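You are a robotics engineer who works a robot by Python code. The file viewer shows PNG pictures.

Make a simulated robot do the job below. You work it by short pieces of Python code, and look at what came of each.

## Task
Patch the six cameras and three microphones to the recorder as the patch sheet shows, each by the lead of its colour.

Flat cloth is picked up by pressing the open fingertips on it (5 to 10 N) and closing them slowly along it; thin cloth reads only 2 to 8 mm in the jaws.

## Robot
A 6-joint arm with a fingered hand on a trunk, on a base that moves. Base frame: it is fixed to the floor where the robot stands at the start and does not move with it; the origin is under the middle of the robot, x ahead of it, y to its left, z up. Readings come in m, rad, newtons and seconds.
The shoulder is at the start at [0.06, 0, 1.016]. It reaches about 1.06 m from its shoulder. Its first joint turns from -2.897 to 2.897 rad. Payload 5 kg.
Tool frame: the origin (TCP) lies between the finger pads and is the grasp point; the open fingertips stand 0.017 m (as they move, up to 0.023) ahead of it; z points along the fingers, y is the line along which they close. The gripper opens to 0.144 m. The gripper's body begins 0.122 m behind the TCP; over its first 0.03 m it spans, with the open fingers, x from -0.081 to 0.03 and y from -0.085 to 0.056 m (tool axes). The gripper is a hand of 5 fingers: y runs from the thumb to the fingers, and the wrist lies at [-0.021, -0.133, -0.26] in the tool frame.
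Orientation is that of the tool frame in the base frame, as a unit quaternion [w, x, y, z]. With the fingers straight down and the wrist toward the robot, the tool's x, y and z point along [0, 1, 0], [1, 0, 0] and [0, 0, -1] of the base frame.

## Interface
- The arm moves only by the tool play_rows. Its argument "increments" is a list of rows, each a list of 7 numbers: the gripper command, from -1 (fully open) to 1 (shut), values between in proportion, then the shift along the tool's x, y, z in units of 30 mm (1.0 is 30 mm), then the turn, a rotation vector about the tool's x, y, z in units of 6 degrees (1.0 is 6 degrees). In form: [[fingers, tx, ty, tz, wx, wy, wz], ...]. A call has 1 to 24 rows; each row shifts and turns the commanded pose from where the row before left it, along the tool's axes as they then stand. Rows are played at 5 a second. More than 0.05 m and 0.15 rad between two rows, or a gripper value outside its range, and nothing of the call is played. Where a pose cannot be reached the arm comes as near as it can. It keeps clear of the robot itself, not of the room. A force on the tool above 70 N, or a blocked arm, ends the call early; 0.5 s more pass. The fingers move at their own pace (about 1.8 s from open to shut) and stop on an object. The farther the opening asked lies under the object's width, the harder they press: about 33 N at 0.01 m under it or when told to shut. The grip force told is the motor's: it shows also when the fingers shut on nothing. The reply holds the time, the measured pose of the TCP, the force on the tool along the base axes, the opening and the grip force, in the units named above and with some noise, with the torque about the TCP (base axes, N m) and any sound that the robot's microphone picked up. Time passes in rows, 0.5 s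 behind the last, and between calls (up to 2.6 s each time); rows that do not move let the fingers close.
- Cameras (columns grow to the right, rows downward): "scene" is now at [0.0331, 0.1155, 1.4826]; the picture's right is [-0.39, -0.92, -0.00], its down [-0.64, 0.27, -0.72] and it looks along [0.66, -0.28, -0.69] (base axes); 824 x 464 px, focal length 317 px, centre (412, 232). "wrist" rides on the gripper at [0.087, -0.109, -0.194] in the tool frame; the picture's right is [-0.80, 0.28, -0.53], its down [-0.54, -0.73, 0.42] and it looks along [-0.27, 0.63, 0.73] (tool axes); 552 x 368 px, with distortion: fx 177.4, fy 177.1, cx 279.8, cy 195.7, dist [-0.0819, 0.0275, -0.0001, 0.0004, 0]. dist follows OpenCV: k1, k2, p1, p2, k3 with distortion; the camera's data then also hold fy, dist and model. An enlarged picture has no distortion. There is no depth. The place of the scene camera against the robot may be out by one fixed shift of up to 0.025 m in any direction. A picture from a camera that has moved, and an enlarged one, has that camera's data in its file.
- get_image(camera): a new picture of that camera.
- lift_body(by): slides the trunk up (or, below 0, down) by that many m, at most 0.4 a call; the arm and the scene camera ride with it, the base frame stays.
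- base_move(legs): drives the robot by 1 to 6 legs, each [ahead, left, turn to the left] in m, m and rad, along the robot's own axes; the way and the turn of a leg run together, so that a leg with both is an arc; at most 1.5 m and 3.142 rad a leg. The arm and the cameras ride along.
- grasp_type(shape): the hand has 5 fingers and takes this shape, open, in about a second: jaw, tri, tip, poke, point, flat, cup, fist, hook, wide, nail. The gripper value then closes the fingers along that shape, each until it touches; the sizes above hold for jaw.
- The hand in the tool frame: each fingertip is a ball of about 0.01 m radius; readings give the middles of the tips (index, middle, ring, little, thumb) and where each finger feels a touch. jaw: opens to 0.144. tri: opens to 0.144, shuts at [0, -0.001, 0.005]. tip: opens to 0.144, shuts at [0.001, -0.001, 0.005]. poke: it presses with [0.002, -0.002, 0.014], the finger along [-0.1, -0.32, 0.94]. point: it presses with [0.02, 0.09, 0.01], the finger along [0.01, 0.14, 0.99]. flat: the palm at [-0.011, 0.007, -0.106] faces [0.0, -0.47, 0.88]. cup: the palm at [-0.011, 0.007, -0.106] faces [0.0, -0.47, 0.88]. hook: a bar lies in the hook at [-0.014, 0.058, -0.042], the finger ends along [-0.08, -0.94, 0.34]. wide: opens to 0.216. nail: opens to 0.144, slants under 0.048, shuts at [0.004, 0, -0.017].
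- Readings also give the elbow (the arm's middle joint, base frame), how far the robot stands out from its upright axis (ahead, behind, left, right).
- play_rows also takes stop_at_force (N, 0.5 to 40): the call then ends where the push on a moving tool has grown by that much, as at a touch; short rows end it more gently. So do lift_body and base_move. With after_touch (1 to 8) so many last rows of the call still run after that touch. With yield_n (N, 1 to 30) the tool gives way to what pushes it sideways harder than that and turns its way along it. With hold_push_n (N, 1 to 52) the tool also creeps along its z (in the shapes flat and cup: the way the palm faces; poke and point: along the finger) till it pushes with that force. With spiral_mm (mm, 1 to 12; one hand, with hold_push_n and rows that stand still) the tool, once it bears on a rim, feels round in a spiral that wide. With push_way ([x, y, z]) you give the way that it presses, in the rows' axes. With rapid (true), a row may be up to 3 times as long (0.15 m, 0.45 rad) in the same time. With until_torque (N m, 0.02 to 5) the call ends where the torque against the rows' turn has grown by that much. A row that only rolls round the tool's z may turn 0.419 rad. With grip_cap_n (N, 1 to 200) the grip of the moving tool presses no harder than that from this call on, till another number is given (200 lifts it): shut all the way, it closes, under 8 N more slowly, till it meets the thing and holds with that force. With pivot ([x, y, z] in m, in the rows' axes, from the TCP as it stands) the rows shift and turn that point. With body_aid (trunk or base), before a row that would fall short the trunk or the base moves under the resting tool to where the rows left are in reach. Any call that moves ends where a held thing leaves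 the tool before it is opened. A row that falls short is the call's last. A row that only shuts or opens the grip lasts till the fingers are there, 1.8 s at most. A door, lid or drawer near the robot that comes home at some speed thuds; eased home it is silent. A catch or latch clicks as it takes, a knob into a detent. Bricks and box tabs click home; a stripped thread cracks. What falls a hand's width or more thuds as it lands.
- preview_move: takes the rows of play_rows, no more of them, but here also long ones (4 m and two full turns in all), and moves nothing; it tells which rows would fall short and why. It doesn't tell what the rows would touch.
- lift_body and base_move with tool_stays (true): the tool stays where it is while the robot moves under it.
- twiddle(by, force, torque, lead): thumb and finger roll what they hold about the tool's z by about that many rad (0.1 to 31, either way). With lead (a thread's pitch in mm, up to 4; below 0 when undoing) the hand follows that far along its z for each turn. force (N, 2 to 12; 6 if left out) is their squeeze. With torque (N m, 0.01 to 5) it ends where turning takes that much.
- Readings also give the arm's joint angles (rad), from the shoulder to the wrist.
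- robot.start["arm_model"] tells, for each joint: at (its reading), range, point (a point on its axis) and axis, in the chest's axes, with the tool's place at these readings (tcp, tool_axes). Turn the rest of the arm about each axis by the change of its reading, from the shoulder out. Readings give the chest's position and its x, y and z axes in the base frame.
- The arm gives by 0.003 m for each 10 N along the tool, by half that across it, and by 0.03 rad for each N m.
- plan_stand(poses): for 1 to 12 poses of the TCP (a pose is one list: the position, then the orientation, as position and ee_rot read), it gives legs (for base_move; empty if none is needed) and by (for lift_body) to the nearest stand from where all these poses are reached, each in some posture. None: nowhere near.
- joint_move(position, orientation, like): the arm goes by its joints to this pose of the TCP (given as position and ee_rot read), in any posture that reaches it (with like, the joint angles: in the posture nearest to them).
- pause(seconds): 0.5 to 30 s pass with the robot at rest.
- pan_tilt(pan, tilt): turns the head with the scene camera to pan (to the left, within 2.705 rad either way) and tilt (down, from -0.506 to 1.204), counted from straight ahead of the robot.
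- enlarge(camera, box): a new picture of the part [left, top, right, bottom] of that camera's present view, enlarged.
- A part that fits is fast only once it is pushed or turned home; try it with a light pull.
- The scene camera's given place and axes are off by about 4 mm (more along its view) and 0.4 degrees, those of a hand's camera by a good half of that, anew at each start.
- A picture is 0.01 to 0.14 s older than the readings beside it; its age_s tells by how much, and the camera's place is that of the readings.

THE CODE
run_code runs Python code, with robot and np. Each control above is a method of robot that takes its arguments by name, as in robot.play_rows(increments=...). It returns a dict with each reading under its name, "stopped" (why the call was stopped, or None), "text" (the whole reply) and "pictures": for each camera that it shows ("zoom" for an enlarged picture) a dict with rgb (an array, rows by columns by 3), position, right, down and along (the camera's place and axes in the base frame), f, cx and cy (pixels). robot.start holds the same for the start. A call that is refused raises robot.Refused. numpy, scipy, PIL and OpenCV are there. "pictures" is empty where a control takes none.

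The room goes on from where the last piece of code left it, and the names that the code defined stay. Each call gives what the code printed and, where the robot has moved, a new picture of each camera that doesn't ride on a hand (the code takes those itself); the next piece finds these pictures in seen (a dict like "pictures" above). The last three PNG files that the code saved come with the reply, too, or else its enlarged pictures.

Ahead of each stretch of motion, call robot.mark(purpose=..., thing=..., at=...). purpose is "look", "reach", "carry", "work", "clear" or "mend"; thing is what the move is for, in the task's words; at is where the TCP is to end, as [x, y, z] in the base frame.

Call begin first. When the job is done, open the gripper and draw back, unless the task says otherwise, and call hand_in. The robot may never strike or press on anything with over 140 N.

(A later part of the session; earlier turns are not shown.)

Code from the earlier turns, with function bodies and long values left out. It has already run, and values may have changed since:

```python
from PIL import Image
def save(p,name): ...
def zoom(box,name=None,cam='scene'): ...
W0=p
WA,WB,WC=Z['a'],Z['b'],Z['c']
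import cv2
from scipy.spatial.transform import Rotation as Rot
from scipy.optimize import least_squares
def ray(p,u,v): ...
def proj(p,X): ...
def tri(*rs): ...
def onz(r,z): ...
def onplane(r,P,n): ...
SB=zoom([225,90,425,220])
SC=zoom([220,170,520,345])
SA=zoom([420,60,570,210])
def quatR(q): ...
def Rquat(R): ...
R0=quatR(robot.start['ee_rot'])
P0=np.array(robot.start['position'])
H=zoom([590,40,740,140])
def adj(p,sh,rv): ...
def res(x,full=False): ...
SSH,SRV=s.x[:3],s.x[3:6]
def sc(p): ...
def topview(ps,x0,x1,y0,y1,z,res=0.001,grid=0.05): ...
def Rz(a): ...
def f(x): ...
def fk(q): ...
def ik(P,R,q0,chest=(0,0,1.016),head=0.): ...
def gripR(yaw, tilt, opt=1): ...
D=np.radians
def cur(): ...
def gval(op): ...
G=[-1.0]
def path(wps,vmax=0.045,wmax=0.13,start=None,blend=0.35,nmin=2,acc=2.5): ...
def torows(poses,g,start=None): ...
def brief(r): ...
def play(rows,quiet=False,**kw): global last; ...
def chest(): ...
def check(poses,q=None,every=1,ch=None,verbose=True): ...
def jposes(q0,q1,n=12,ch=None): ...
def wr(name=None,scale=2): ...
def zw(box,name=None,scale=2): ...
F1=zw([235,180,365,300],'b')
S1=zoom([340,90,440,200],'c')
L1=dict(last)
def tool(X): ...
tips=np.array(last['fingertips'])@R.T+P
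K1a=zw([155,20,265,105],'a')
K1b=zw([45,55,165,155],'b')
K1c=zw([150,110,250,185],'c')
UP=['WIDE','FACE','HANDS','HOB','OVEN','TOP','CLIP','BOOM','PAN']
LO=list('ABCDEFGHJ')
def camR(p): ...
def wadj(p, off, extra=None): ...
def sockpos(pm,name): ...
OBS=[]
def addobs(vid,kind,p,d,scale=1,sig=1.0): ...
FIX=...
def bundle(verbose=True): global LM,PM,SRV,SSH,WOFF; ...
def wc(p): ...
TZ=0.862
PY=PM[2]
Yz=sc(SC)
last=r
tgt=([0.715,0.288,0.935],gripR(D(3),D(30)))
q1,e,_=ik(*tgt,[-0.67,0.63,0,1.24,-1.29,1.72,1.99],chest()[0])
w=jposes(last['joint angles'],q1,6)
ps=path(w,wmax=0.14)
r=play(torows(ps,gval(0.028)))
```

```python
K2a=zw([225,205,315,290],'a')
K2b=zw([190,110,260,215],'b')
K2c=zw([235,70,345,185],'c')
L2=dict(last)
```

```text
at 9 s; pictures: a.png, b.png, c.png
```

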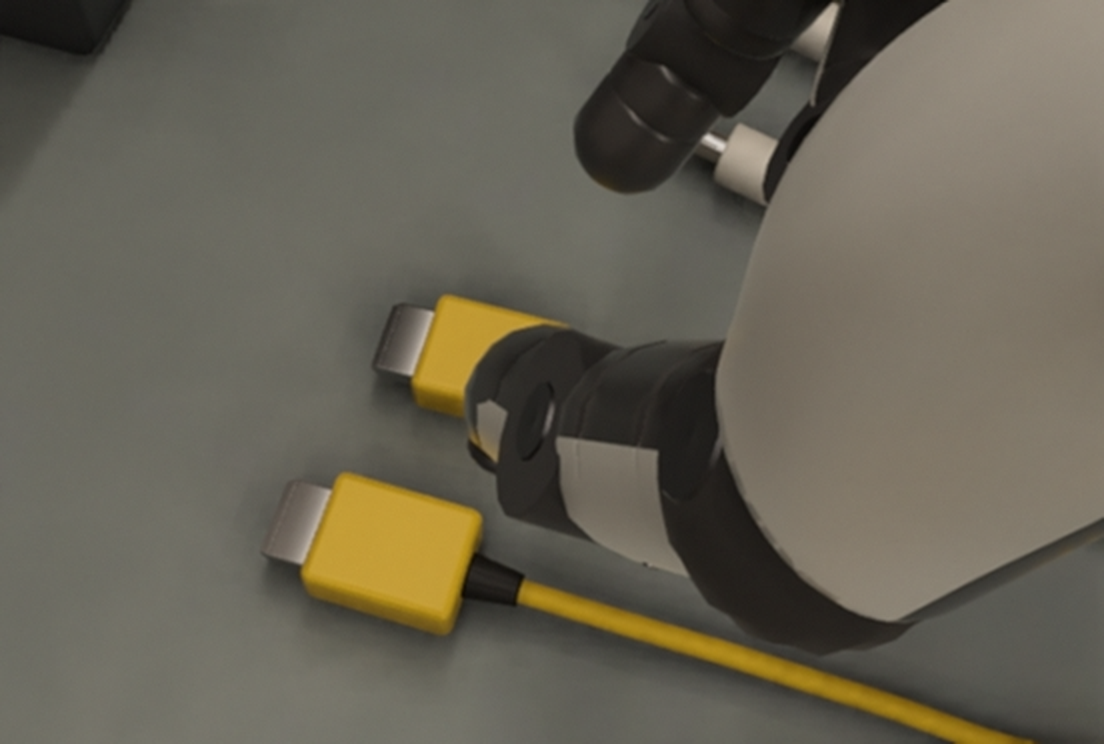

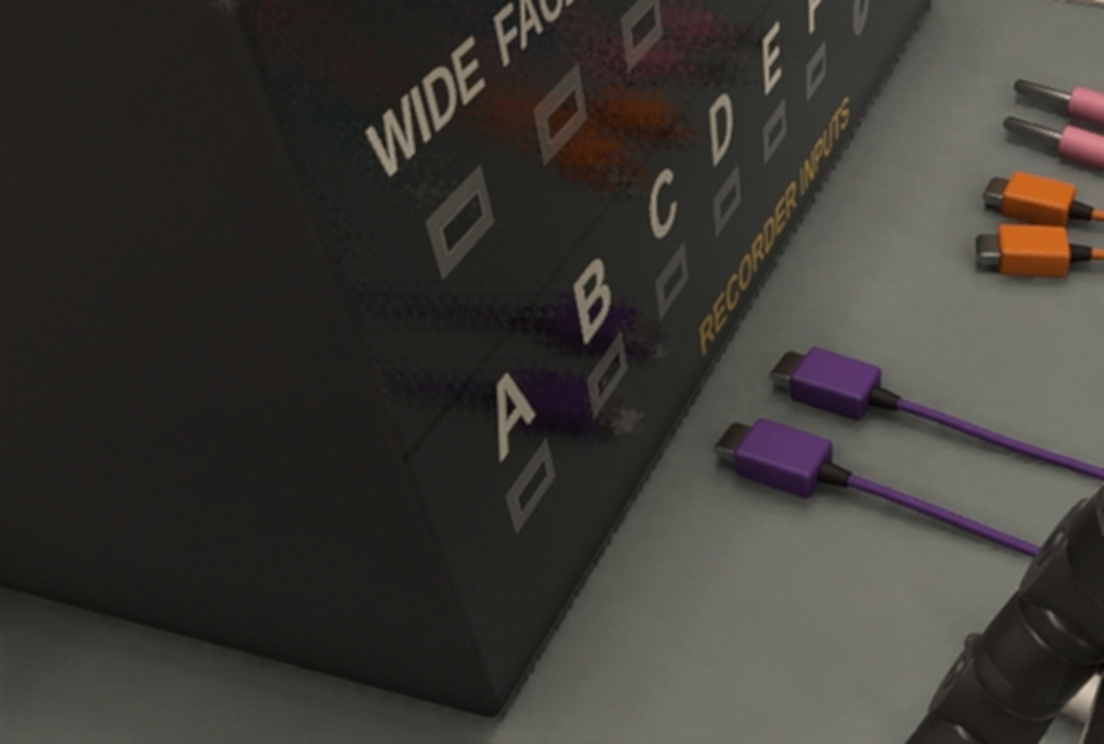

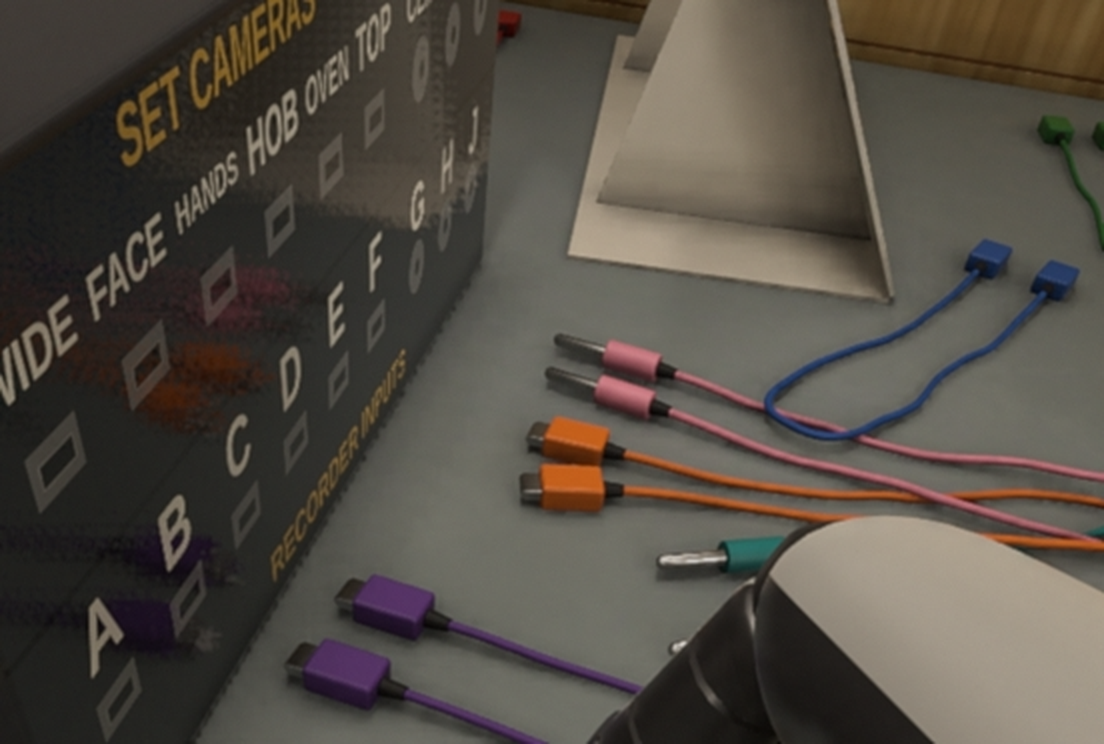

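```python
addobs('w2','w',K2b,dict(WIDE=(461,223),FACE=(561,116),A=(531,487),B=(608,376),C=(672,283),D=(727,202),E=(775,132),F=(816,71),BL=(500,714)),2,0.6)
addobs('w2','w',K2c,dict(HANDS=(220,287),HOB=(280,221),OVEN=(331,165),TOP=(374,119),CLIP=(421,70),G=(416,266),H=(445,226),footL=(569,255),BR=(482,262)),2,0.7)
addobs('w1','w',K1c,dict(o1=(375,593),o2=(526,466)),2,0.8)
addobs('w2','w',K2c,dict(o1=(572,479),o2=(577,433)),2,0.8)
P,R=cur();tips=np.array(last['fingertips'])@R.T+P
FIX.append(('w2','w',K2a,tips[[0]],np.array([[630,136]])/2,2.))
s=bundle();PY=PM[2]
print(proj(wc(K2a),tips[[0,4]])*2)
HD=dict(L=0.028,W=0.020,H=0.012,l=0.0095,w=0.014,h=0.0045)
JK=dict(L=0.028,D=0.015,l=0.027,d=0.00635)
def boxlines(x0,x1,w,h):
    c=np.array([[x,y,z] for x in(x0,x1) for y in(-w/2,w/2) for z in(-h/2,h/2)])
    return [(c[i],c[j]) for i in range(8) for j in range(i+1,8) if bin(i^j).count('1')==1]
def draw_plug(im,p,C,Rp,kind,scale=2,col=(0,255,255)):
    if kind=='h':
        ls=boxlines(-HD['L']/2,HD['L']/2,HD['W'],HD['H'])+boxlines(HD['L']/2,HD['L']/2+HD['l'],HD['w'],HD['h'])+[(np.array([-HD['L']/2,0,0]),np.array([-HD['L']/2-0.01,0,0]))]
    else:
        ls=[];v=Rp.T@(C-p['position']);n=np.cross([1,0,0],v);n/=np.linalg.norm(n)
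        for x0,x1,d in((-JK['L']/2,JK['L']/2,JK['D']),(JK['L']/2,JK['L']/2+JK['l'],JK['d'])):
            for x in(x0,x1):
                a=np.linspace(0,2*np.pi,17);c=np.c_[np.full(17,x),np.cos(a)*d/2,np.sin(a)*d/2];ls+=list(zip(c[:-1],c[1:]))
            for sg in(-1,1): ls.append((np.array([x0,0,0])+sg*n*d/2,np.array([x1,0,0])+sg*n*d/2))
        ls.append((np.array([-JK['L']/2,0,0]),np.array([-JK['L']/2-0.01,0,0])))
    for a,b in ls:
        u=proj(p,np.array([a,b])@Rp.T+C)*scale-0.5
        cv2.line(im,tuple(np.round(u[0]*8).astype(int)),tuple(np.round(u[1]*8).astype(int)),col,1,cv2.LINE_AA,3)
def big(p,scale=2):
    h,w=p['rgb'].shape[:2];return np.array(Image.fromarray(p['rgb']).resize((int(w*scale),int(h*scale)),Image.LANCZOS))
p=wc(K2a)
for nm,uv in dict(a=(340,471),b=(484,512),c=(452,612),d=(301,570),e=(442,293),f=(412,383)).items(): print(nm,onz(ray(p,uv[0]/2,uv[1]/2),TZ+0.012))
for nm,uv in dict(a=(293,480),b=(262,547),c=(396,303),d=(373,364)).items(): print(nm,onz(ray(p,uv[0]/2,uv[1]/2),TZ+0.008))
```

```text
cost 25.104863736666367 208 maxres 2.8424028628303026
panel [0.8496 0.2105 0.0843 0.9162 0.9959 0.0479 0.0124] 4.831492807370062 
   sd [0.0005 0.0007 0.0016 0.0008 0.0007 0.0001 0.0002]
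wrist [-0.0008 -0.0007 -0.0018 -0.001   0.003   0.0013] 
   sd [0.0005 0.0006 0.0009 0.0012 0.001  0.0014]
scene [ 0.0044  0.0074 -0.0167] [0.0035 0.0075 0.0021]
{'BL': array([0.8471, 0.2492, 0.8639]), 'BR': array([ 0.8867, -0.2223,  0.8628]), 'TR': array([ 0.8864, -0.2233,  1.0595]), 'footL': array([ 0.8436, -0.2524,  0.8633]), 'o1': array([ 0.7732, -0.021 ,  0.8725]), 'o2': array([ 0.7811, -0.0568,  0.8729])}
[[634.3831 137.1409]
 [549.9356 408.7912]]
a [0.752  0.3168 0.874 ]
b [0.7248 0.3142 0.874 ]
c [0.7233 0.3317 0.874 ]
d [0.7506 0.3345 0.874 ]
e [0.7491 0.2784 0.874 ]
f [0.7468 0.2971 0.874 ]
a [0.7601 0.3201 0.87  ]
b [0.7597 0.3326 0.87  ]
c [0.7575 0.2819 0.87  ]
d [0.7563 0.2949 0.87  ]
at 9 s; pictures: none, as the robot has not moved
```

```python
p=wc(K2a);print(p['f'])
for t,rad in ((tips[0],56),):
    d=(t-p['position'])@p['along'];print(d,rad/2*d/p['f'])
print(F1['f'])
P1=np.array(L1['position']);R1_=quatR(L1['ee_rot']);t1=np.array(L1['fingertips'])@R1_.T+P1
for t,rad in ((t1[0],43),(t1[4],54)):
    d=(t-F1['position'])@F1['along'];print(d,rad/2*d/F1['f'])
im=big(p);draw_plug(im,p,np.array([0.7341,0.2862,TZ+0.006]),Rz(D(6)),'h');draw_plug(im,p,np.array([0.7377,0.3243,TZ+0.006]),Rz(D(5.5)),'h')
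Image.fromarray(im).save('a.png')
```

```text
751.5
0.25427435058425496 0.009473961166146558
528.4
0.23726141043065752 0.009653899175357942
0.203207972952317 0.010383450548282663
at 9 s; pictures: a.png
```

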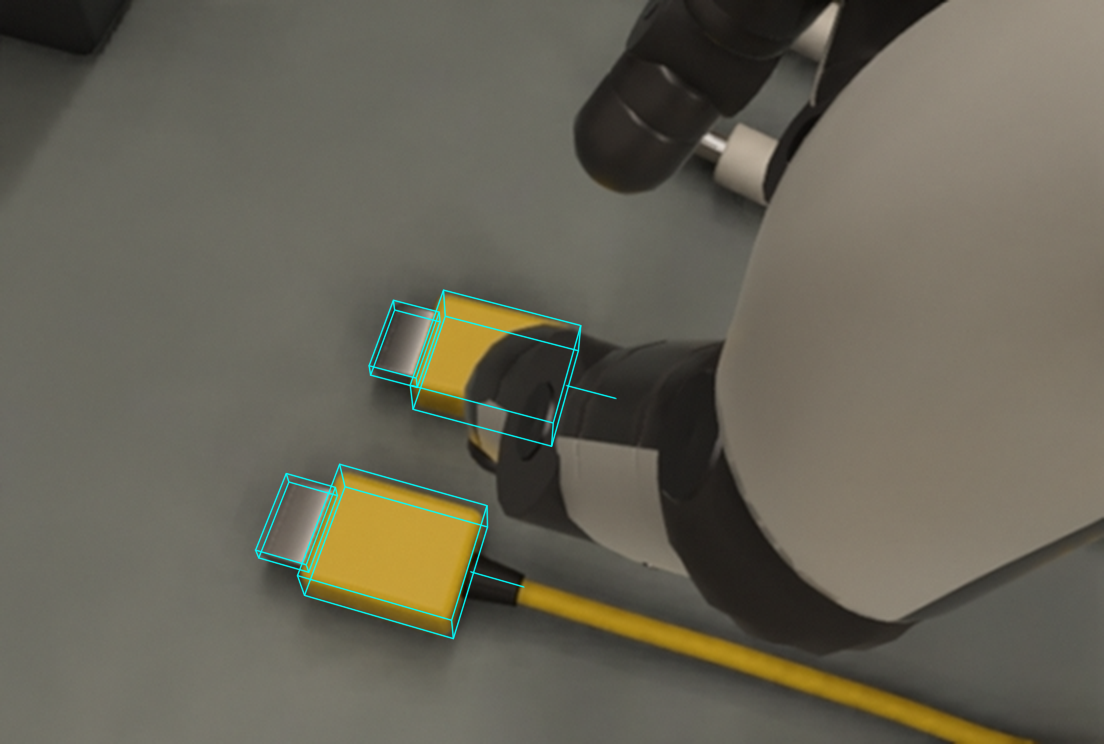

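```python
HD.update(W=0.0192,l=0.009)
PC=np.array([0.0004,-0.001,0.0047]);TILT=D(35)
def pinch(X,R): return (np.array(X)-R@PC,R)
def dirs(yaw): a=np.array([np.cos(yaw),np.sin(yaw),0]);return a,np.array([-a[1],a[0],0])
UPV=np.array([0,0,1.])
yaw=D(6);a,lf=dirs(yaw);Rg=gripR(yaw,TILT)
Xg=np.array([0.7341,0.2862,TZ+0.0102])-0.002*a-0.002*lf
robot.mark(purpose='reach',thing='yellow lead, first plug',at=list(map(float,pinch(Xg,Rg)[0])))
ps=path([pinch(Xg-0.022*a+0.02*UPV,Rg),pinch(Xg-0.018*a+0.005*UPV,Rg)],vmax=0.02)
r=play(torows(ps,gval(0.025)))
print('target',ps[-1][0])
K=zw([235,195,325,285]);p=wc(K);im=big(p);draw_plug(im,p,np.array([0.7341,0.2862,TZ+0.006]),Rz(D(6)),'h');Image.fromarray(im).save('a.png')
```

```text
t 10.5 | position [0.7125, 0.2798, 0.8807] | ee_rot [-0.014, 0.952, 0.049, 0.301] | ft_force [0.1, -0.5, 0.5] | ft_torque [0.01, 0.0, 0.0] | opening 0.0238 | finger_force 0.0 | joint angles [-0.696, 0.661, 0.0, 1.478, -1.36, 1.386, 2.464]
   > joints allow a turn about the tool's z of: [1.571, -1.571]
   tips [0.0011, 0.0233, 0.0058] [0.0014, -0.0236, 0.0044] stopped: None
target [0.7115 0.2808 0.8808]
at 11 s; pictures: scene, a.png
```

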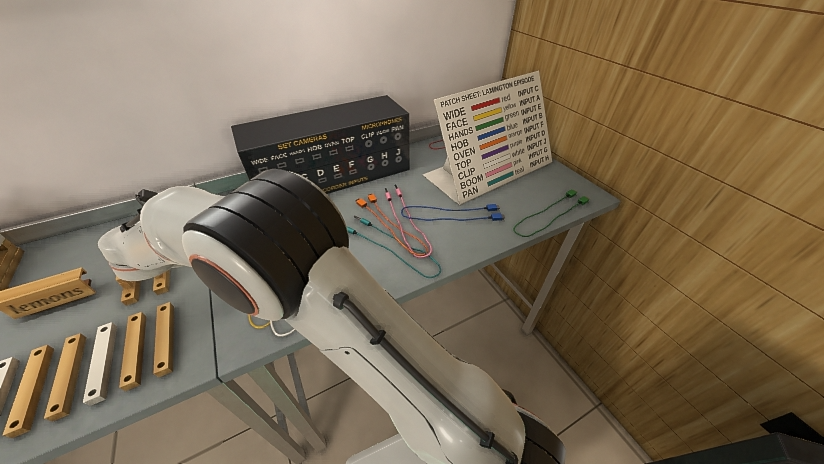

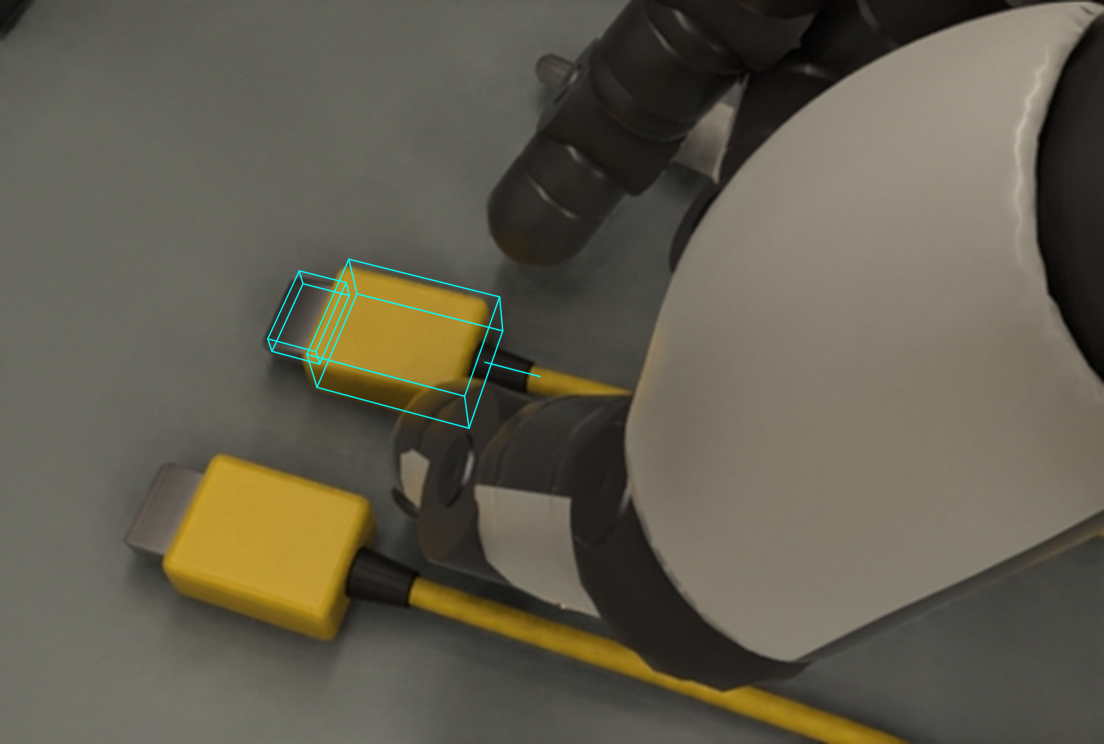

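```python
Xg=np.array([0.7348,0.2866,TZ+0.0102])-0.002*a-0.001*lf
ps=[pinch(Xg-0.013*a+0.002*UPV,Rg),pinch(Xg-0.008*a+0.0015*UPV,Rg),pinch(Xg-0.003*a+0.0012*UPV,Rg),pinch(Xg+0.001*UPV,Rg)]+[pinch(Xg-k*0.001*UPV,Rg) for k in range(0,6)]
r=play(torows(ps,G[0]),stop_at_force=2.5)
P,R=cur();print('tips',np.array(last['fingertips'])[[0,4]]@R.T+P,'goal',Xg)
K=zw([235,195,325,285],'a')
```

```text
t 12.0 | position [0.7282, 0.2842, 0.8784] | ee_rot [-0.015, 0.952, 0.049, 0.301] | ft_force [-1.1, -0.4, 1.9] | ft_torque [0.05, 0.01, -0.01] | opening 0.0238 | finger_force 0.0 | joint angles [-0.686, 0.705, 0.0, 1.412, -1.356, 1.391, 2.435]
   > touch: [-, -, -, -, [-0.0084, -0.027, 0.0168]]
   > joints allow a turn about the tool's z of: [1.571, -1.571]
   > stopped in row 5: the force on the tool changed by as much as was asked; the commanded pose now lies on the row's line, as far along as the tool got
   tips [0.0011, 0.0233, 0.0058] [0.0004, -0.0235, 0.004] stopped: stopped in row 5: the force on the tool changed by as much as was asked; the commanded pose now lies on the row's line, as far along as the tool got
tips [[0.7348 0.2615 0.8743]
 [0.7284 0.3078 0.8753]] goal [0.7329 0.2854 0.8722]
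at 12 s; pictures: scene, a.png
```

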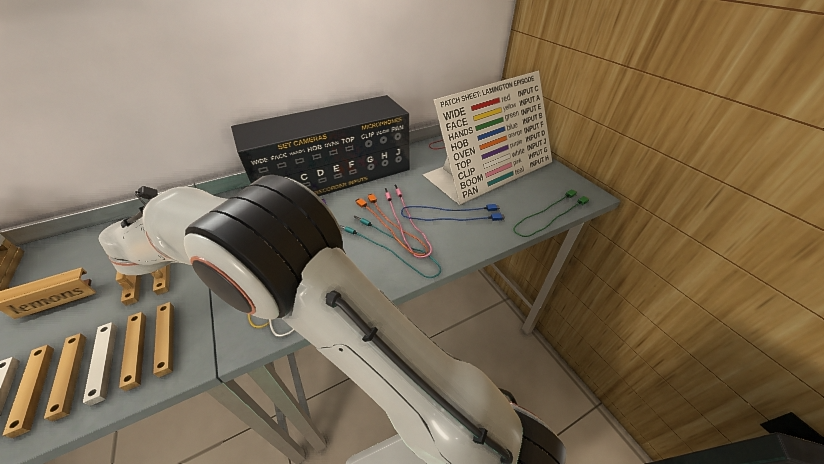

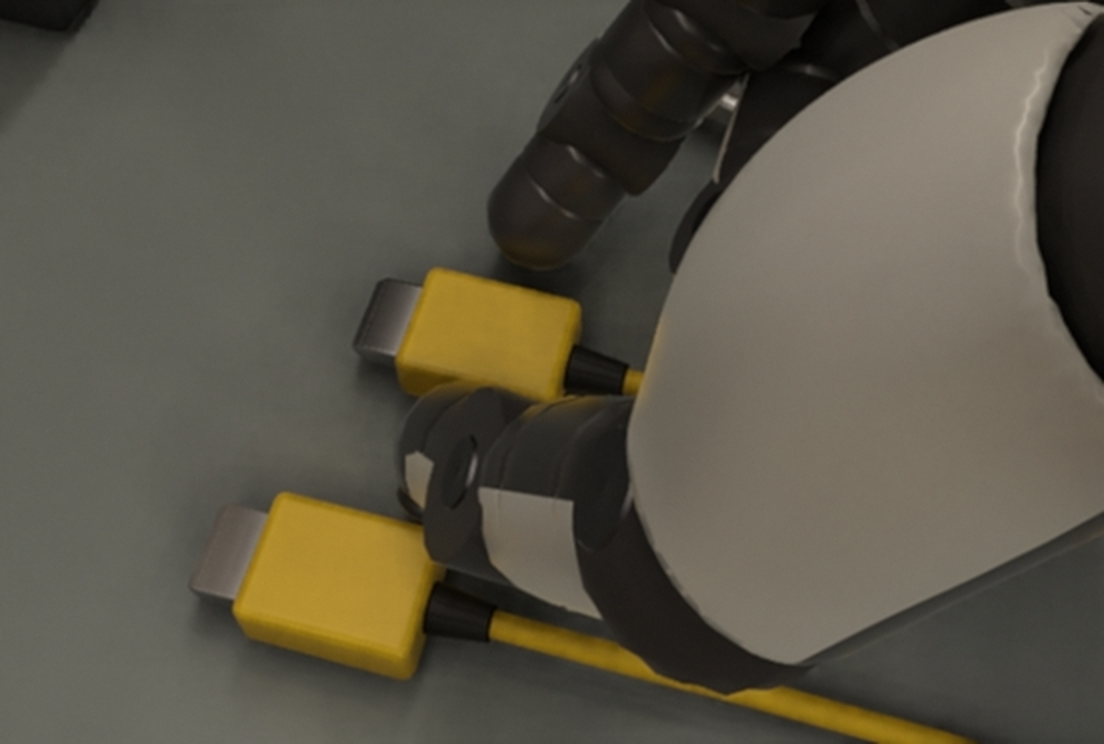

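```python
def still(g,n): return [[float(g),0,0,0,0,0,0] for _ in range(n)]
r=play(still(1,3),grip_cap_n=15)
P,R=cur();print('tips',np.array(last['fingertips'])[[0,4]]@R.T+P)
K=zw([235,195,325,285],'a')
```

```text
t 13.7 | position [0.7311, 0.2847, 0.8775] | ee_rot [-0.015, 0.952, 0.05, 0.301] | ft_force [-1.2, 0.0, 0.8] | ft_torque [-0.04, 0.0, 0.03] | opening 0.0163 | finger_force 6.8 | joint angles [-0.684, 0.71, 0.0, 1.405, -1.356, 1.393, 2.431]
   > mean force: [-0.09, 0.17, 0.7]
   > touch: [[-0.0006, 0.0093, 0.0066], -, -, -, [-0.0009, -0.0111, 0.0064]]
   > joints allow a turn about the tool's z of: [1.571, -1.571]
   tips [0.0011, 0.0155, 0.0059] [0.0003, -0.0199, 0.0033] stopped: None
tips [[0.737  0.2697 0.8733]
 [0.7312 0.3047 0.8749]]
at 14 s; pictures: scene, a.png
```

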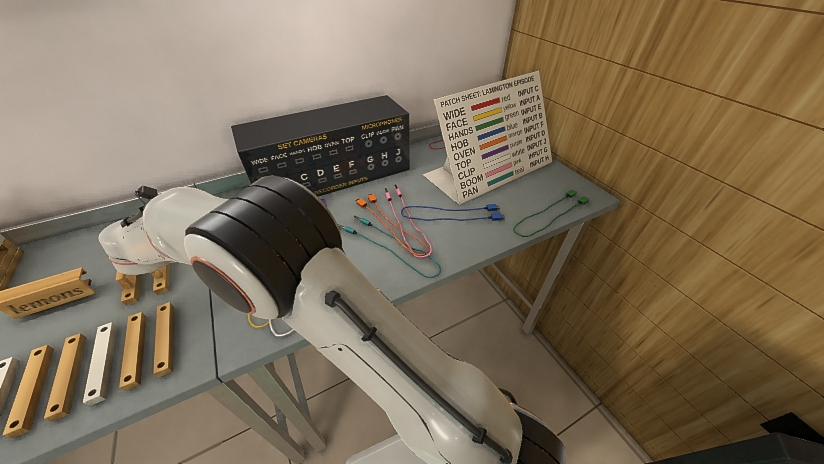

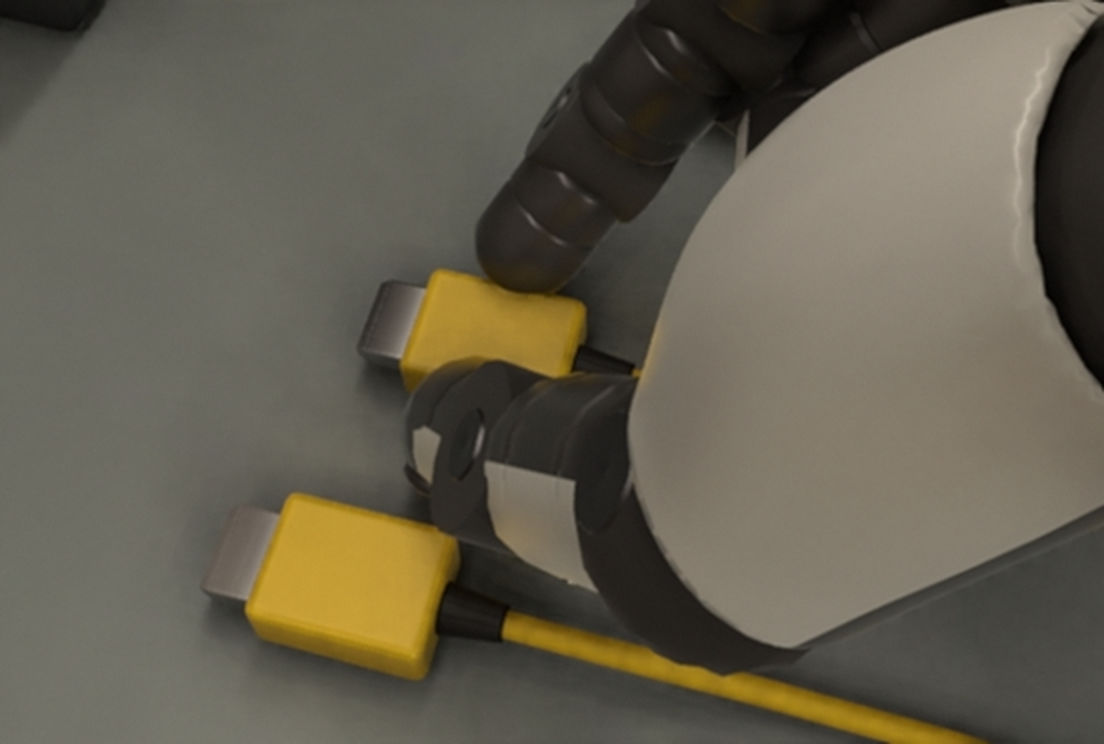

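```python
PA,PL=dirs(PY)
Rp=gripR(PY,TILT)
S=sockpos(PM,'A');Xs_=S-PA*0.045+0.006*UPV
robot.mark(purpose='carry',thing='yellow plug to input A',at=list(map(float,S-PA*0.016+0.01*UPV)))
P,R=cur()
ps=path([(P+0.035*UPV,R),pinch(Xs_-0.02*PA,Rp),pinch(Xs_,Rp)],vmax=0.02)
r=play(torows(ps,1)+still(1,1))
K=zw([235,195,325,285],'a');W=wr('b')
```

```text
t 16.3 | position [0.801, 0.2052, 0.9274] | ee_rot [-0.014, 0.953, 0.041, 0.301] | ft_force [-0.2, -0.5, 0.2] | ft_torque [-0.02, -0.02, 0.0] | opening 0.0163 | finger_force 6.8 | joint angles [-0.522, 0.698, 0.0, 1.295, -1.328, 1.346, 2.255]
   > touch: [[0.0001, 0.0099, 0.0077], -, -, -, [-0.0028, -0.011, 0.007]]
   > joints allow a turn about the tool's z of: [1.92, -1.571]
   tips [0.0006, 0.0159, 0.0044] [0.0003, -0.0199, 0.0033] stopped: None
at 16 s; pictures: scene, a.png, b.png
```

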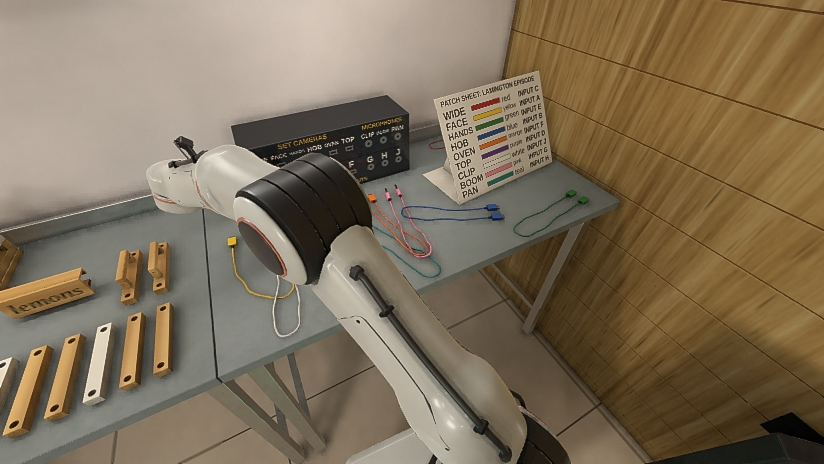

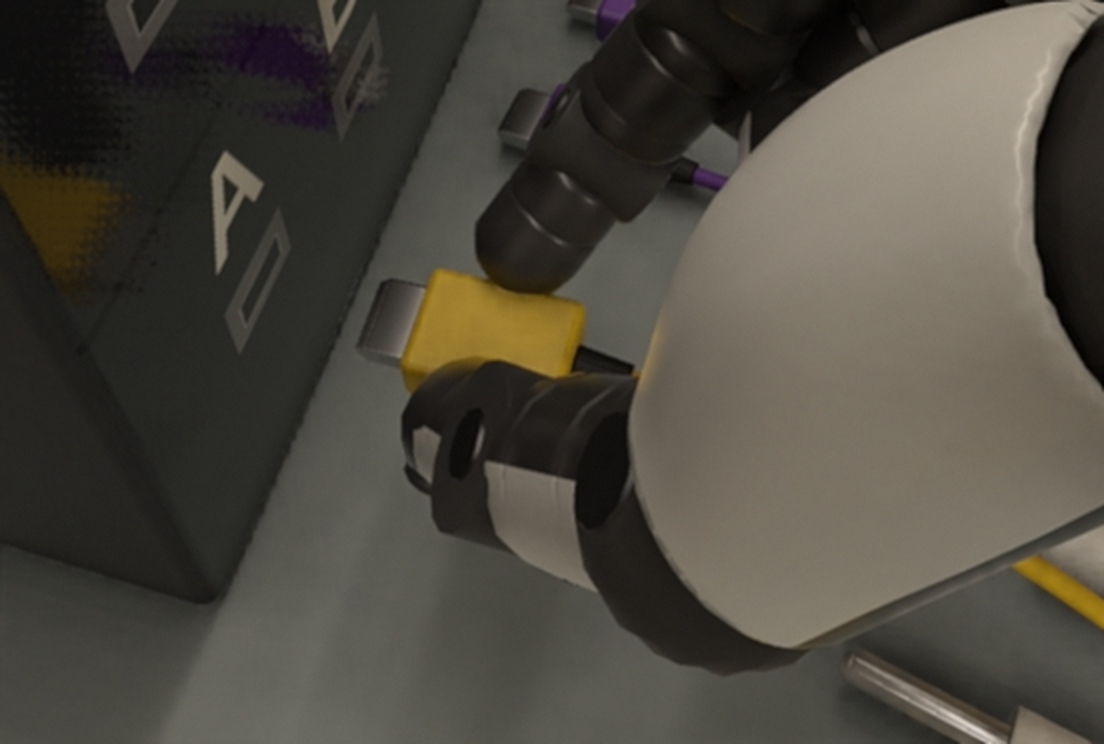

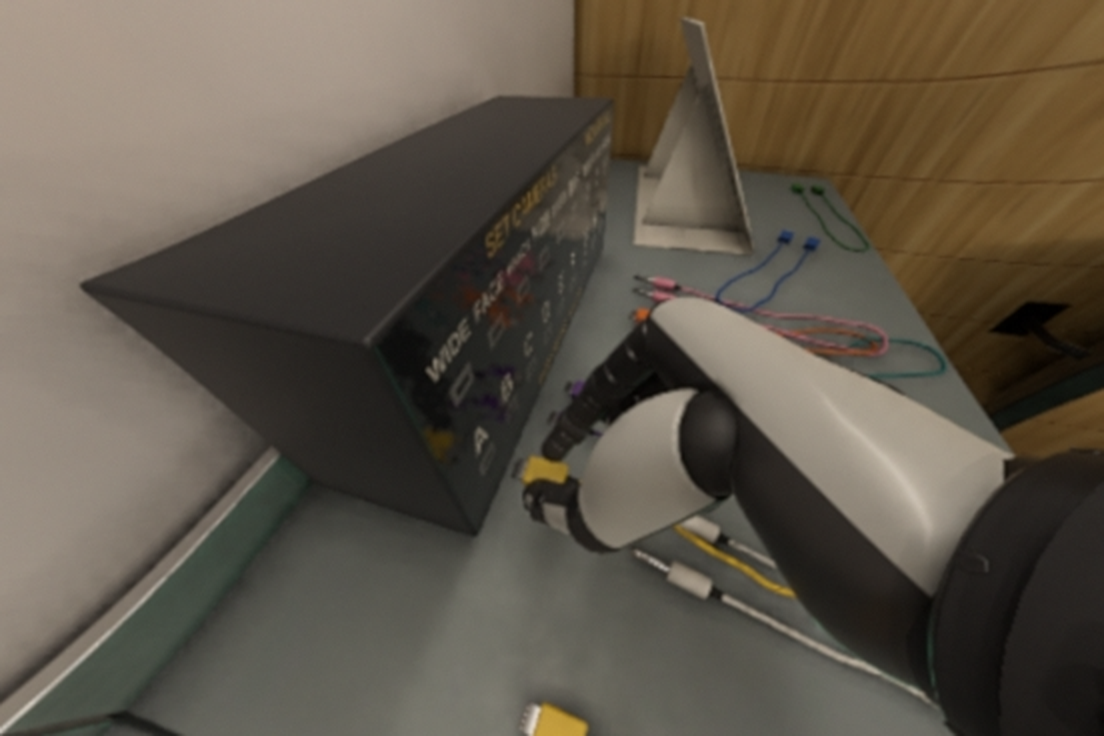

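```python
from scipy.spatial import ConvexHull
HUE=dict(yellow=(23,8),orange=(12,6),red=(0,8),pink=(173,9),purple=(138,12),blue=(110,10),teal=(87,10),green=(58,16))
def cmask(rgb,col):
    hsv=cv2.cvtColor(cv2.GaussianBlur(rgb,(0,0),0.7),cv2.COLOR_RGB2HSV).astype(int);h,s,v=hsv[...,0],hsv[...,1],hsv[...,2]
    if col=='white': return ((v>135)&(s<70)).astype(np.uint8)
    c,w=HUE[col];dh=np.abs((h-c+90)%180-90)
    smin=dict(yellow=140,orange=140,red=130,pink=65,purple=85,blue=100,teal=85,green=85)[col]
    return ((dh<=w)&(s>smin)&(v>32)).astype(np.uint8)
def _sph(n=60):
    i=np.arange(n)+.5;ph=np.arccos(1-2*i/n);th=np.pi*(1+5**.5)*i
    return np.r_[np.c_[np.cos(th)*np.sin(ph),np.sin(th)*np.sin(ph),np.cos(ph)],np.eye(3),-np.eye(3)]
def bodypts(kind):
    if kind=='h':
        r=0.0013;c=np.array([[x*(HD['L']/2-r),y*(HD['W']/2-r),z*(HD['H']/2-r)] for x in(-1,1) for y in(-1,1) for z in(-1,1)])
        return (c[:,None]+r*_sph()[None]).reshape(-1,3)
    r=0.001;a=np.linspace(0,2*np.pi,48,endpoint=False);out=[]
    for sx in(-1,1):
        for t in np.linspace(0,np.pi/2,4):
            rr=JK['D']/2-r+r*np.cos(t);out.append(np.c_[np.full(48,sx*(JK['L']/2-r+r*np.sin(t))),rr*np.cos(a),rr*np.sin(a)])
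    return np.concatenate(out)
def sdist(poly_eq,pts): return (pts@poly_eq[:,:2].T+poly_eq[:,2]).max(1)
KIND=dict(yellow='h',orange='h',red='h',purple='h',blue='h',green='h',pink='j',teal='j',white='j')
def contour(p,col,C,Rp):
    rgb=big(p);m=cmask(rgb,col);m=cv2.morphologyEx(m,cv2.MORPH_OPEN,np.ones((5,5),np.uint8))
    cs,_=cv2.findContours(m,cv2.RETR_LIST,cv2.CHAIN_APPROX_NONE)
    if not cs: return np.zeros((0,2))
    pts=np.concatenate([c[:,0] for c in cs]).astype(float)
    g=cv2.GaussianBlur(m.astype(np.float32),(0,0),3);gx=cv2.Sobel(g,-1,1,0);gy=cv2.Sobel(g,-1,0,1)
    ii=pts[:,1].astype(int),pts[:,0].astype(int);n=-np.c_[gx[ii],gy[ii]];n/=np.linalg.norm(n,axis=1,keepdims=True)+1e-9
    # sharpen each point to the steepest colour change along its normal
    ts=np.arange(-6,6.1,0.5);Q=pts[:,None]+ts[None,:,None]*n[:,None]
    im=cv2.GaussianBlur(rgb,(0,0),1.0).astype(np.float32)
    prof=cv2.remap(im,Q[...,0].astype(np.float32),Q[...,1].astype(np.float32),cv2.INTER_LINEAR,borderMode=cv2.BORDER_REPLICATE)
    ch=prof.max(2)-prof.min(2) if col!='white' else prof.mean(2)
    d=np.clip(-np.diff(ch,axis=1),0,None)**2;t=(d*(ts[:-1]+.25)).sum(1)/(d.sum(1)+1e-6)
    pts=pts+t[:,None]*n
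    return np.c_[(pts+0.5)/2,n]
def fitplug(ps,col,C,Rp,sig=(0.01,0.01,0.0002,0.003,0.003,0.3),extra=None,show='a',gate=(0.004,0.002,0.001,0.0006),clicks=None):
    """ps: adjusted pictures; C,Rp: first guess and prior; sig: prior widths along/about the plug's axes"""
    if isinstance(ps,dict): ps=[ps]
    kind=KIND[col];B=bodypts(kind);x=np.zeros(6);cons=[contour(p,col,C,Rp) for p in ps]
    def pose(x): return C+Rp@x[:3],Rp@Rot.from_rotvec(x[3:]).as_matrix()
    def eq(p,x): c,r=pose(x);return ConvexHull(proj(p,B@r.T+c)).equations
    mm=[((C-p['position'])@p['along'])/p['f'] for p in ps]
    for gt in gate:
        sel=[]
        for p,cn,k in zip(ps,cons,mm):
            e=eq(p,x);dd=cn[:,:2]@e[:,:2].T+e[:,2];j=dd.argmax(1);d=dd.max(1)
            ok=(np.abs(d)*k<gt)&((e[j,:2]*cn[:,2:]).sum(1)>0.9);sel.append(cn[ok,:2])
        def f(x):
            out=[np.sign(d)*np.sqrt(np.log1p((d/(gt/3))**2))*(gt/3)/0.0002*np.sqrt(k/0.002) for d,k in((sdist(eq(p,x),s)*k,k) for p,s,k in zip(ps,sel,mm))]
            out.append(x/np.array(sig))
            if extra: out.append(extra(*pose(x)))
            if clicks:
                c,r=pose(x)
                for i,pt,uv in clicks: out.append((proj(ps[i],r@np.array(pt)+c)-np.array(uv)/2)*mm[i]/0.0002)
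            return np.concatenate(out)
        x=least_squares(f,x,x_scale=[1e-3]*3+[0.03]*3,diff_step=None).x
    c,r=pose(x)
    if show:
        ims=[]
        for p,s in zip(ps,sel):
            im=big(p);draw_plug(im,p,c,r,kind)
            for u in s[::4]: cv2.circle(im,(int(u[0]*2),int(u[1]*2)),1,(255,0,255),-1)
            ims.append(im)
        for im,nm in zip(ims,show): Image.fromarray(im).save(nm+'.png')
    rms=[float(np.sqrt(np.mean(sdist(eq(p,x),s)**2))*k*1000) if len(s) else -1 for p,s,k in zip(ps,sel,mm)]
    e=Rot.from_matrix(r).as_euler('ZYX',degrees=True)
    print(col,'centre',c,'yaw,pitch(down+),roll',e.round(1),'n',[len(s) for s in sel],'rms mm',np.round(rms,2),'moved mm',(x[:3]*1000).round(1))
    return c,r
def zat(X,half=30,name=None):
    W=dict(W0);P,R=cur();W['position']=P+R@CAMP;W['right'],W['down'],W['along']=(R@CAMR).T
    u,v=proj(wc(W),X);hw=half*1.5
    u=np.clip(u,hw,552-hw);v=np.clip(v,half,368-half)
    return wc(zw([u-hw,v-half,u+hw,v+half],name))
P,R=cur();CAMP=R.T@(W['position']-P);CAMR=R.T@camR(W);print(CAMP)
Rgr=quatR([-0.015,0.952,0.05,0.301]);Pgr=np.array([0.7311,0.2847,0.8775])
hc=Rgr.T@(np.array([0.7348,0.2866,TZ+0.006])-Pgr);hR=Rgr.T@Rz(D(6))
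p=zat(P+R@hc+0.012*PA)
c,r=fitplug(p,'yellow',P+R@hc,R@hR,sig=(0.01,0.01,0.0002,0.01,0.01,0.3))
im=np.array(Image.open('a.png'))
def draw_sock(im,p,name,col=(0,255,0)):
    S=sockpos(PM,name)
    if (UP+LO).index(name)%9<6: polys=[[S+PL*y*w/2+UPV*z*h/2 for y,z in((1,1),(1,-1),(-1,-1),(-1,1))] for w,h in((0.015,0.0055),(0.026,0.0165))]
    else: polys=[[S+(PL*np.cos(t)+UPV*np.sin(t))*d/2 for t in np.linspace(0,2*np.pi,24)] for d in(0.007,0.023)]
    for q in polys: cv2.polylines(im,[np.round((proj(p,np.array(q))*2-0.5)*8).astype(np.int32)],True,col,1,cv2.LINE_AA,3)
draw_sock(im,p,'A');Image.fromarray(im).save('a.png');save(dict(rgb=big(p)),'b.png')
tip=c+r[:,0]*(HD['L']/2+HD['l']);print('tip-socket (along,left,up) mm',np.array([PA,PL,UPV])@(tip-S)*1000)
```

```text
[ 0.0846 -0.1105 -0.1936]
yellow centre [0.8043 0.2092 0.9179] yaw,pitch(down+),roll [12.9 -0.1  0.2] n [292] rms mm [0.26] moved mm [-0.3  2.2 -0. ]
tip-socket (along,left,up) mm [-22.5007   5.7534   1.717 ]
at 16 s; pictures: a.png, b.png
```

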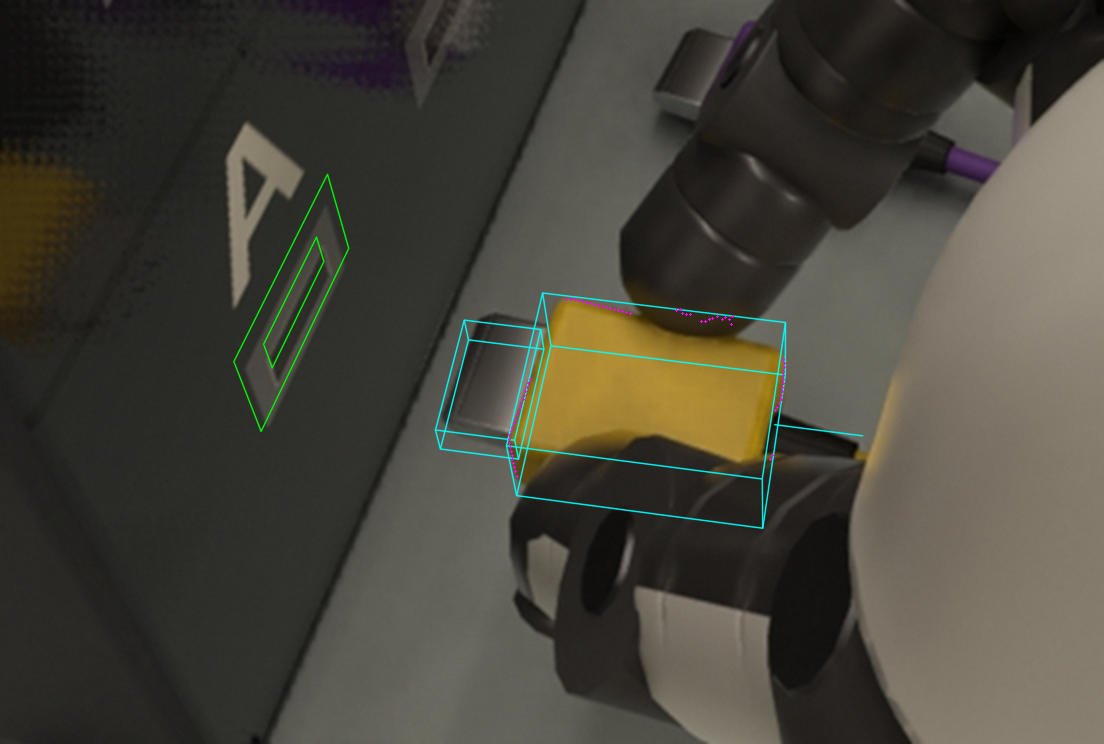

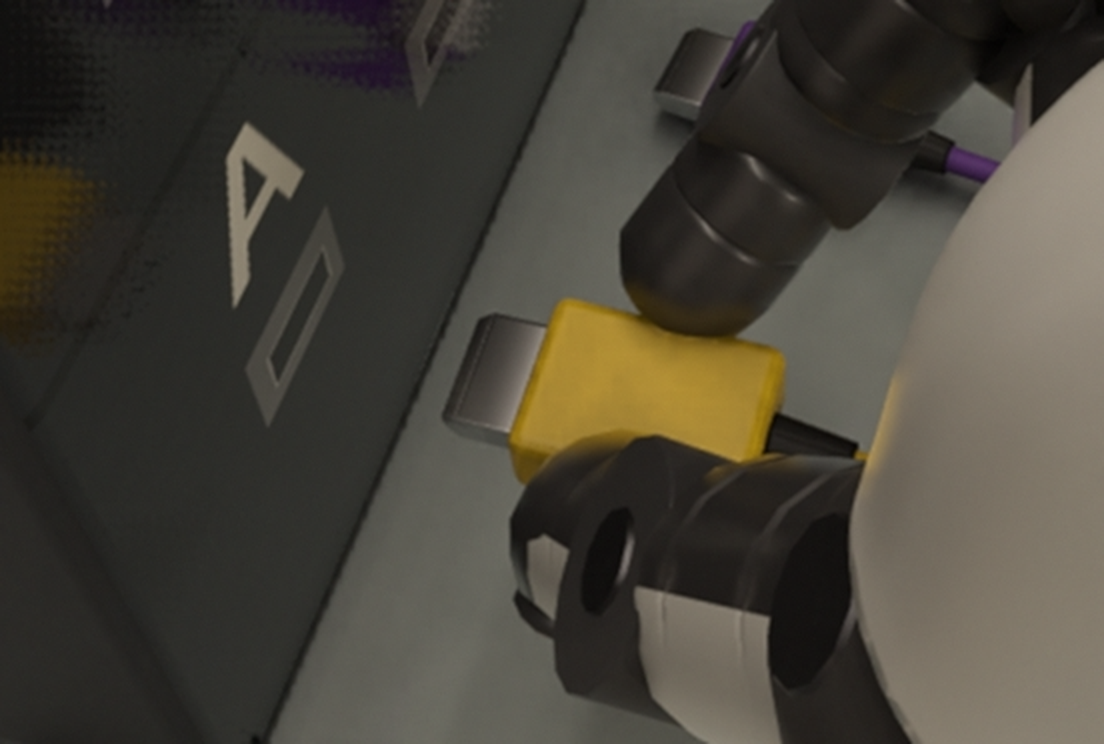

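```python
_cm=cmask
def cmask(rgb,col,rel=0.55):
    m=_cm(rgb,col)
    if col=='white' or m.sum()==0: return m
    v=cv2.GaussianBlur(rgb,(0,0),0.7).max(2);e=cv2.erode(m,np.ones((15,15),np.uint8))
    ref=np.percentile(v[e>0],70) if e.sum() else np.percentile(v[m>0],80)
    return (m&(v>rel*ref)).astype(np.uint8)
RAW={}
def zat(X,half=30,name=None):
    W=dict(W0);P,R=cur();W['position']=P+R@CAMP;W['right'],W['down'],W['along']=(R@CAMR).T
    u,v=proj(wc(W),X);hw=half*1.5
    u=np.clip(u,hw,552-hw);v=np.clip(v,half,368-half)
    raw=zw([u-hw,v-half,u+hw,v+half],name);q=wc(raw);q['raw']=raw;return q
addobs('w3','w',K,dict(A=(258,282),B=(357,77)),2,0.6)
p=zat(P+R@hc+0.012*PA)
addobs('w3','w',p['raw'],dict(A=(297,317)),2,0.7)
s=bundle();PY=PM[2];PA,PL=dirs(PY);p=wc(p['raw'])
c,r=fitplug(p,'yellow',P+R@hc,R@hR,sig=(0.01,0.01,0.0002,0.01,0.01,0.3))
im=np.array(Image.open('a.png'))
def draw_sock(im,p,name,col=(0,255,0)):
    S=sockpos(PM,name)
    if (UP+LO).index(name)%9<6: polys=[[S+PL*y*w/2+UPV*z*h/2 for y,z in((1,1),(1,-1),(-1,-1),(-1,1))] for w,h in((0.0155,0.006),(0.023,0.0135))]
    else: polys=[[S+(PL*np.cos(t)+UPV*np.sin(t))*d/2 for t in np.linspace(0,2*np.pi,24)] for d in(0.007,0.023)]
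    for q in polys: cv2.polylines(im,[np.round((proj(p,np.array(q))*2-0.5)*8).astype(np.int32)],True,col,1,cv2.LINE_AA,3)
draw_sock(im,p,'A');Image.fromarray(im).save('a.png')
S=sockpos(PM,'A');tip=c+r[:,0]*(HD['L']/2+HD['l']);print('tip-socket (along,left,up) mm',np.array([PA,PL,UPV])@(tip-S)*1000)
```

```text
cost 30.614792374426337 220 maxres 2.864550817765879
panel [0.8494 0.211  0.0859 0.9157 0.9954 0.0479 0.0124] 4.922168434678595 
   sd [0.0005 0.0006 0.0015 0.0007 0.0007 0.0001 0.0002]
wrist [-0.001  -0.0008 -0.0015 -0.0003  0.0032 -0.0001] 
   sd [0.0005 0.0005 0.0008 0.0012 0.0009 0.0013]
scene [ 0.004   0.0068 -0.0168] [0.0033 0.0077 0.0034]
{'BL': array([0.8467, 0.2494, 0.8636]), 'BR': array([ 0.8871, -0.2221,  0.8623]), 'TR': array([ 0.8862, -0.2228,  1.0594]), 'footL': array([ 0.8441, -0.2521,  0.8628]), 'o1': array([ 0.7733, -0.0208,  0.8721]), 'o2': array([ 0.7812, -0.0566,  0.8725])}
yellow centre [0.8035 0.21   0.9179] yaw,pitch(down+),roll [ 5.9 -0.4  0.1] n [311] rms mm [0.22] moved mm [-1.  3. -0.]
tip-socket (along,left,up) mm [-22.756    3.3876   2.3468]
at 16 s; pictures: a.png
```

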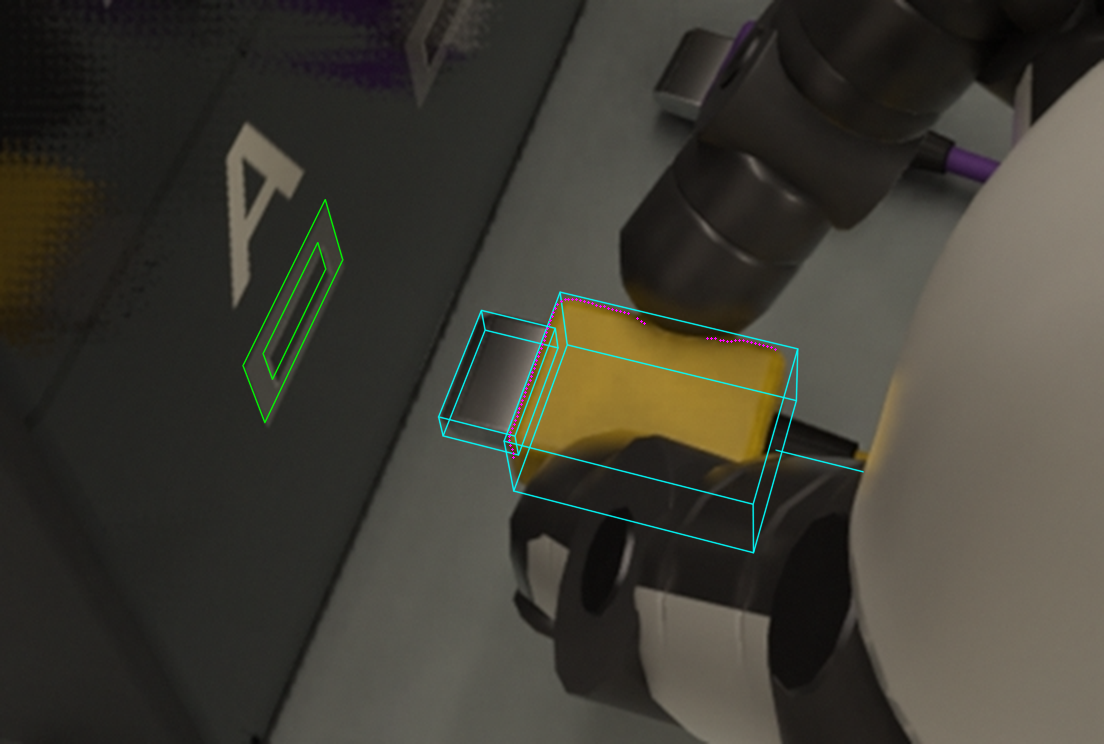

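```python
HD['L']=0.0268
c,r=fitplug(p,'yellow',P+R@hc,R@hR,sig=(0.01,0.01,0.0002,0.01,0.01,0.3))
print('in hand',R.T@(c-P))
im=np.array(Image.open('a.png'))
for t,rad in zip(np.array(last['fingertips'])[[0,4]]@R.T+P,(0.0095,0.0105)):
    u=proj(p,t)*2;d=(t-p['position'])@p['along'];cv2.circle(im,(int(u[0]),int(u[1])),int(2*rad*p['f']/d),(255,0,0),1);cv2.circle(im,(int(u[0]),int(u[1])),3,(255,0,0),-1)
for t in (last['touch'][0],last['touch'][4]):
    u=proj(p,R@np.array(t)+P)*2;cv2.circle(im,(int(u[0]),int(u[1])),4,(255,255,255),-1)
Image.fromarray(im).save('a.png')
r2=robot.get_image(camera='wrist');print({k:v for k,v in r2.items() if k!='pictures'})
```

```text
yellow centre [0.8042 0.2101 0.9179] yaw,pitch(down+),roll [ 6.1 -0.6  0.1] n [367] rms mm [0.2] moved mm [-0.3  3.  -0. ]
in hand [-0.0026 -0.0046  0.0099]
{'stopped': None, 'text': 'taken', 'taken': ''}
at 16 s; pictures: a.png
```

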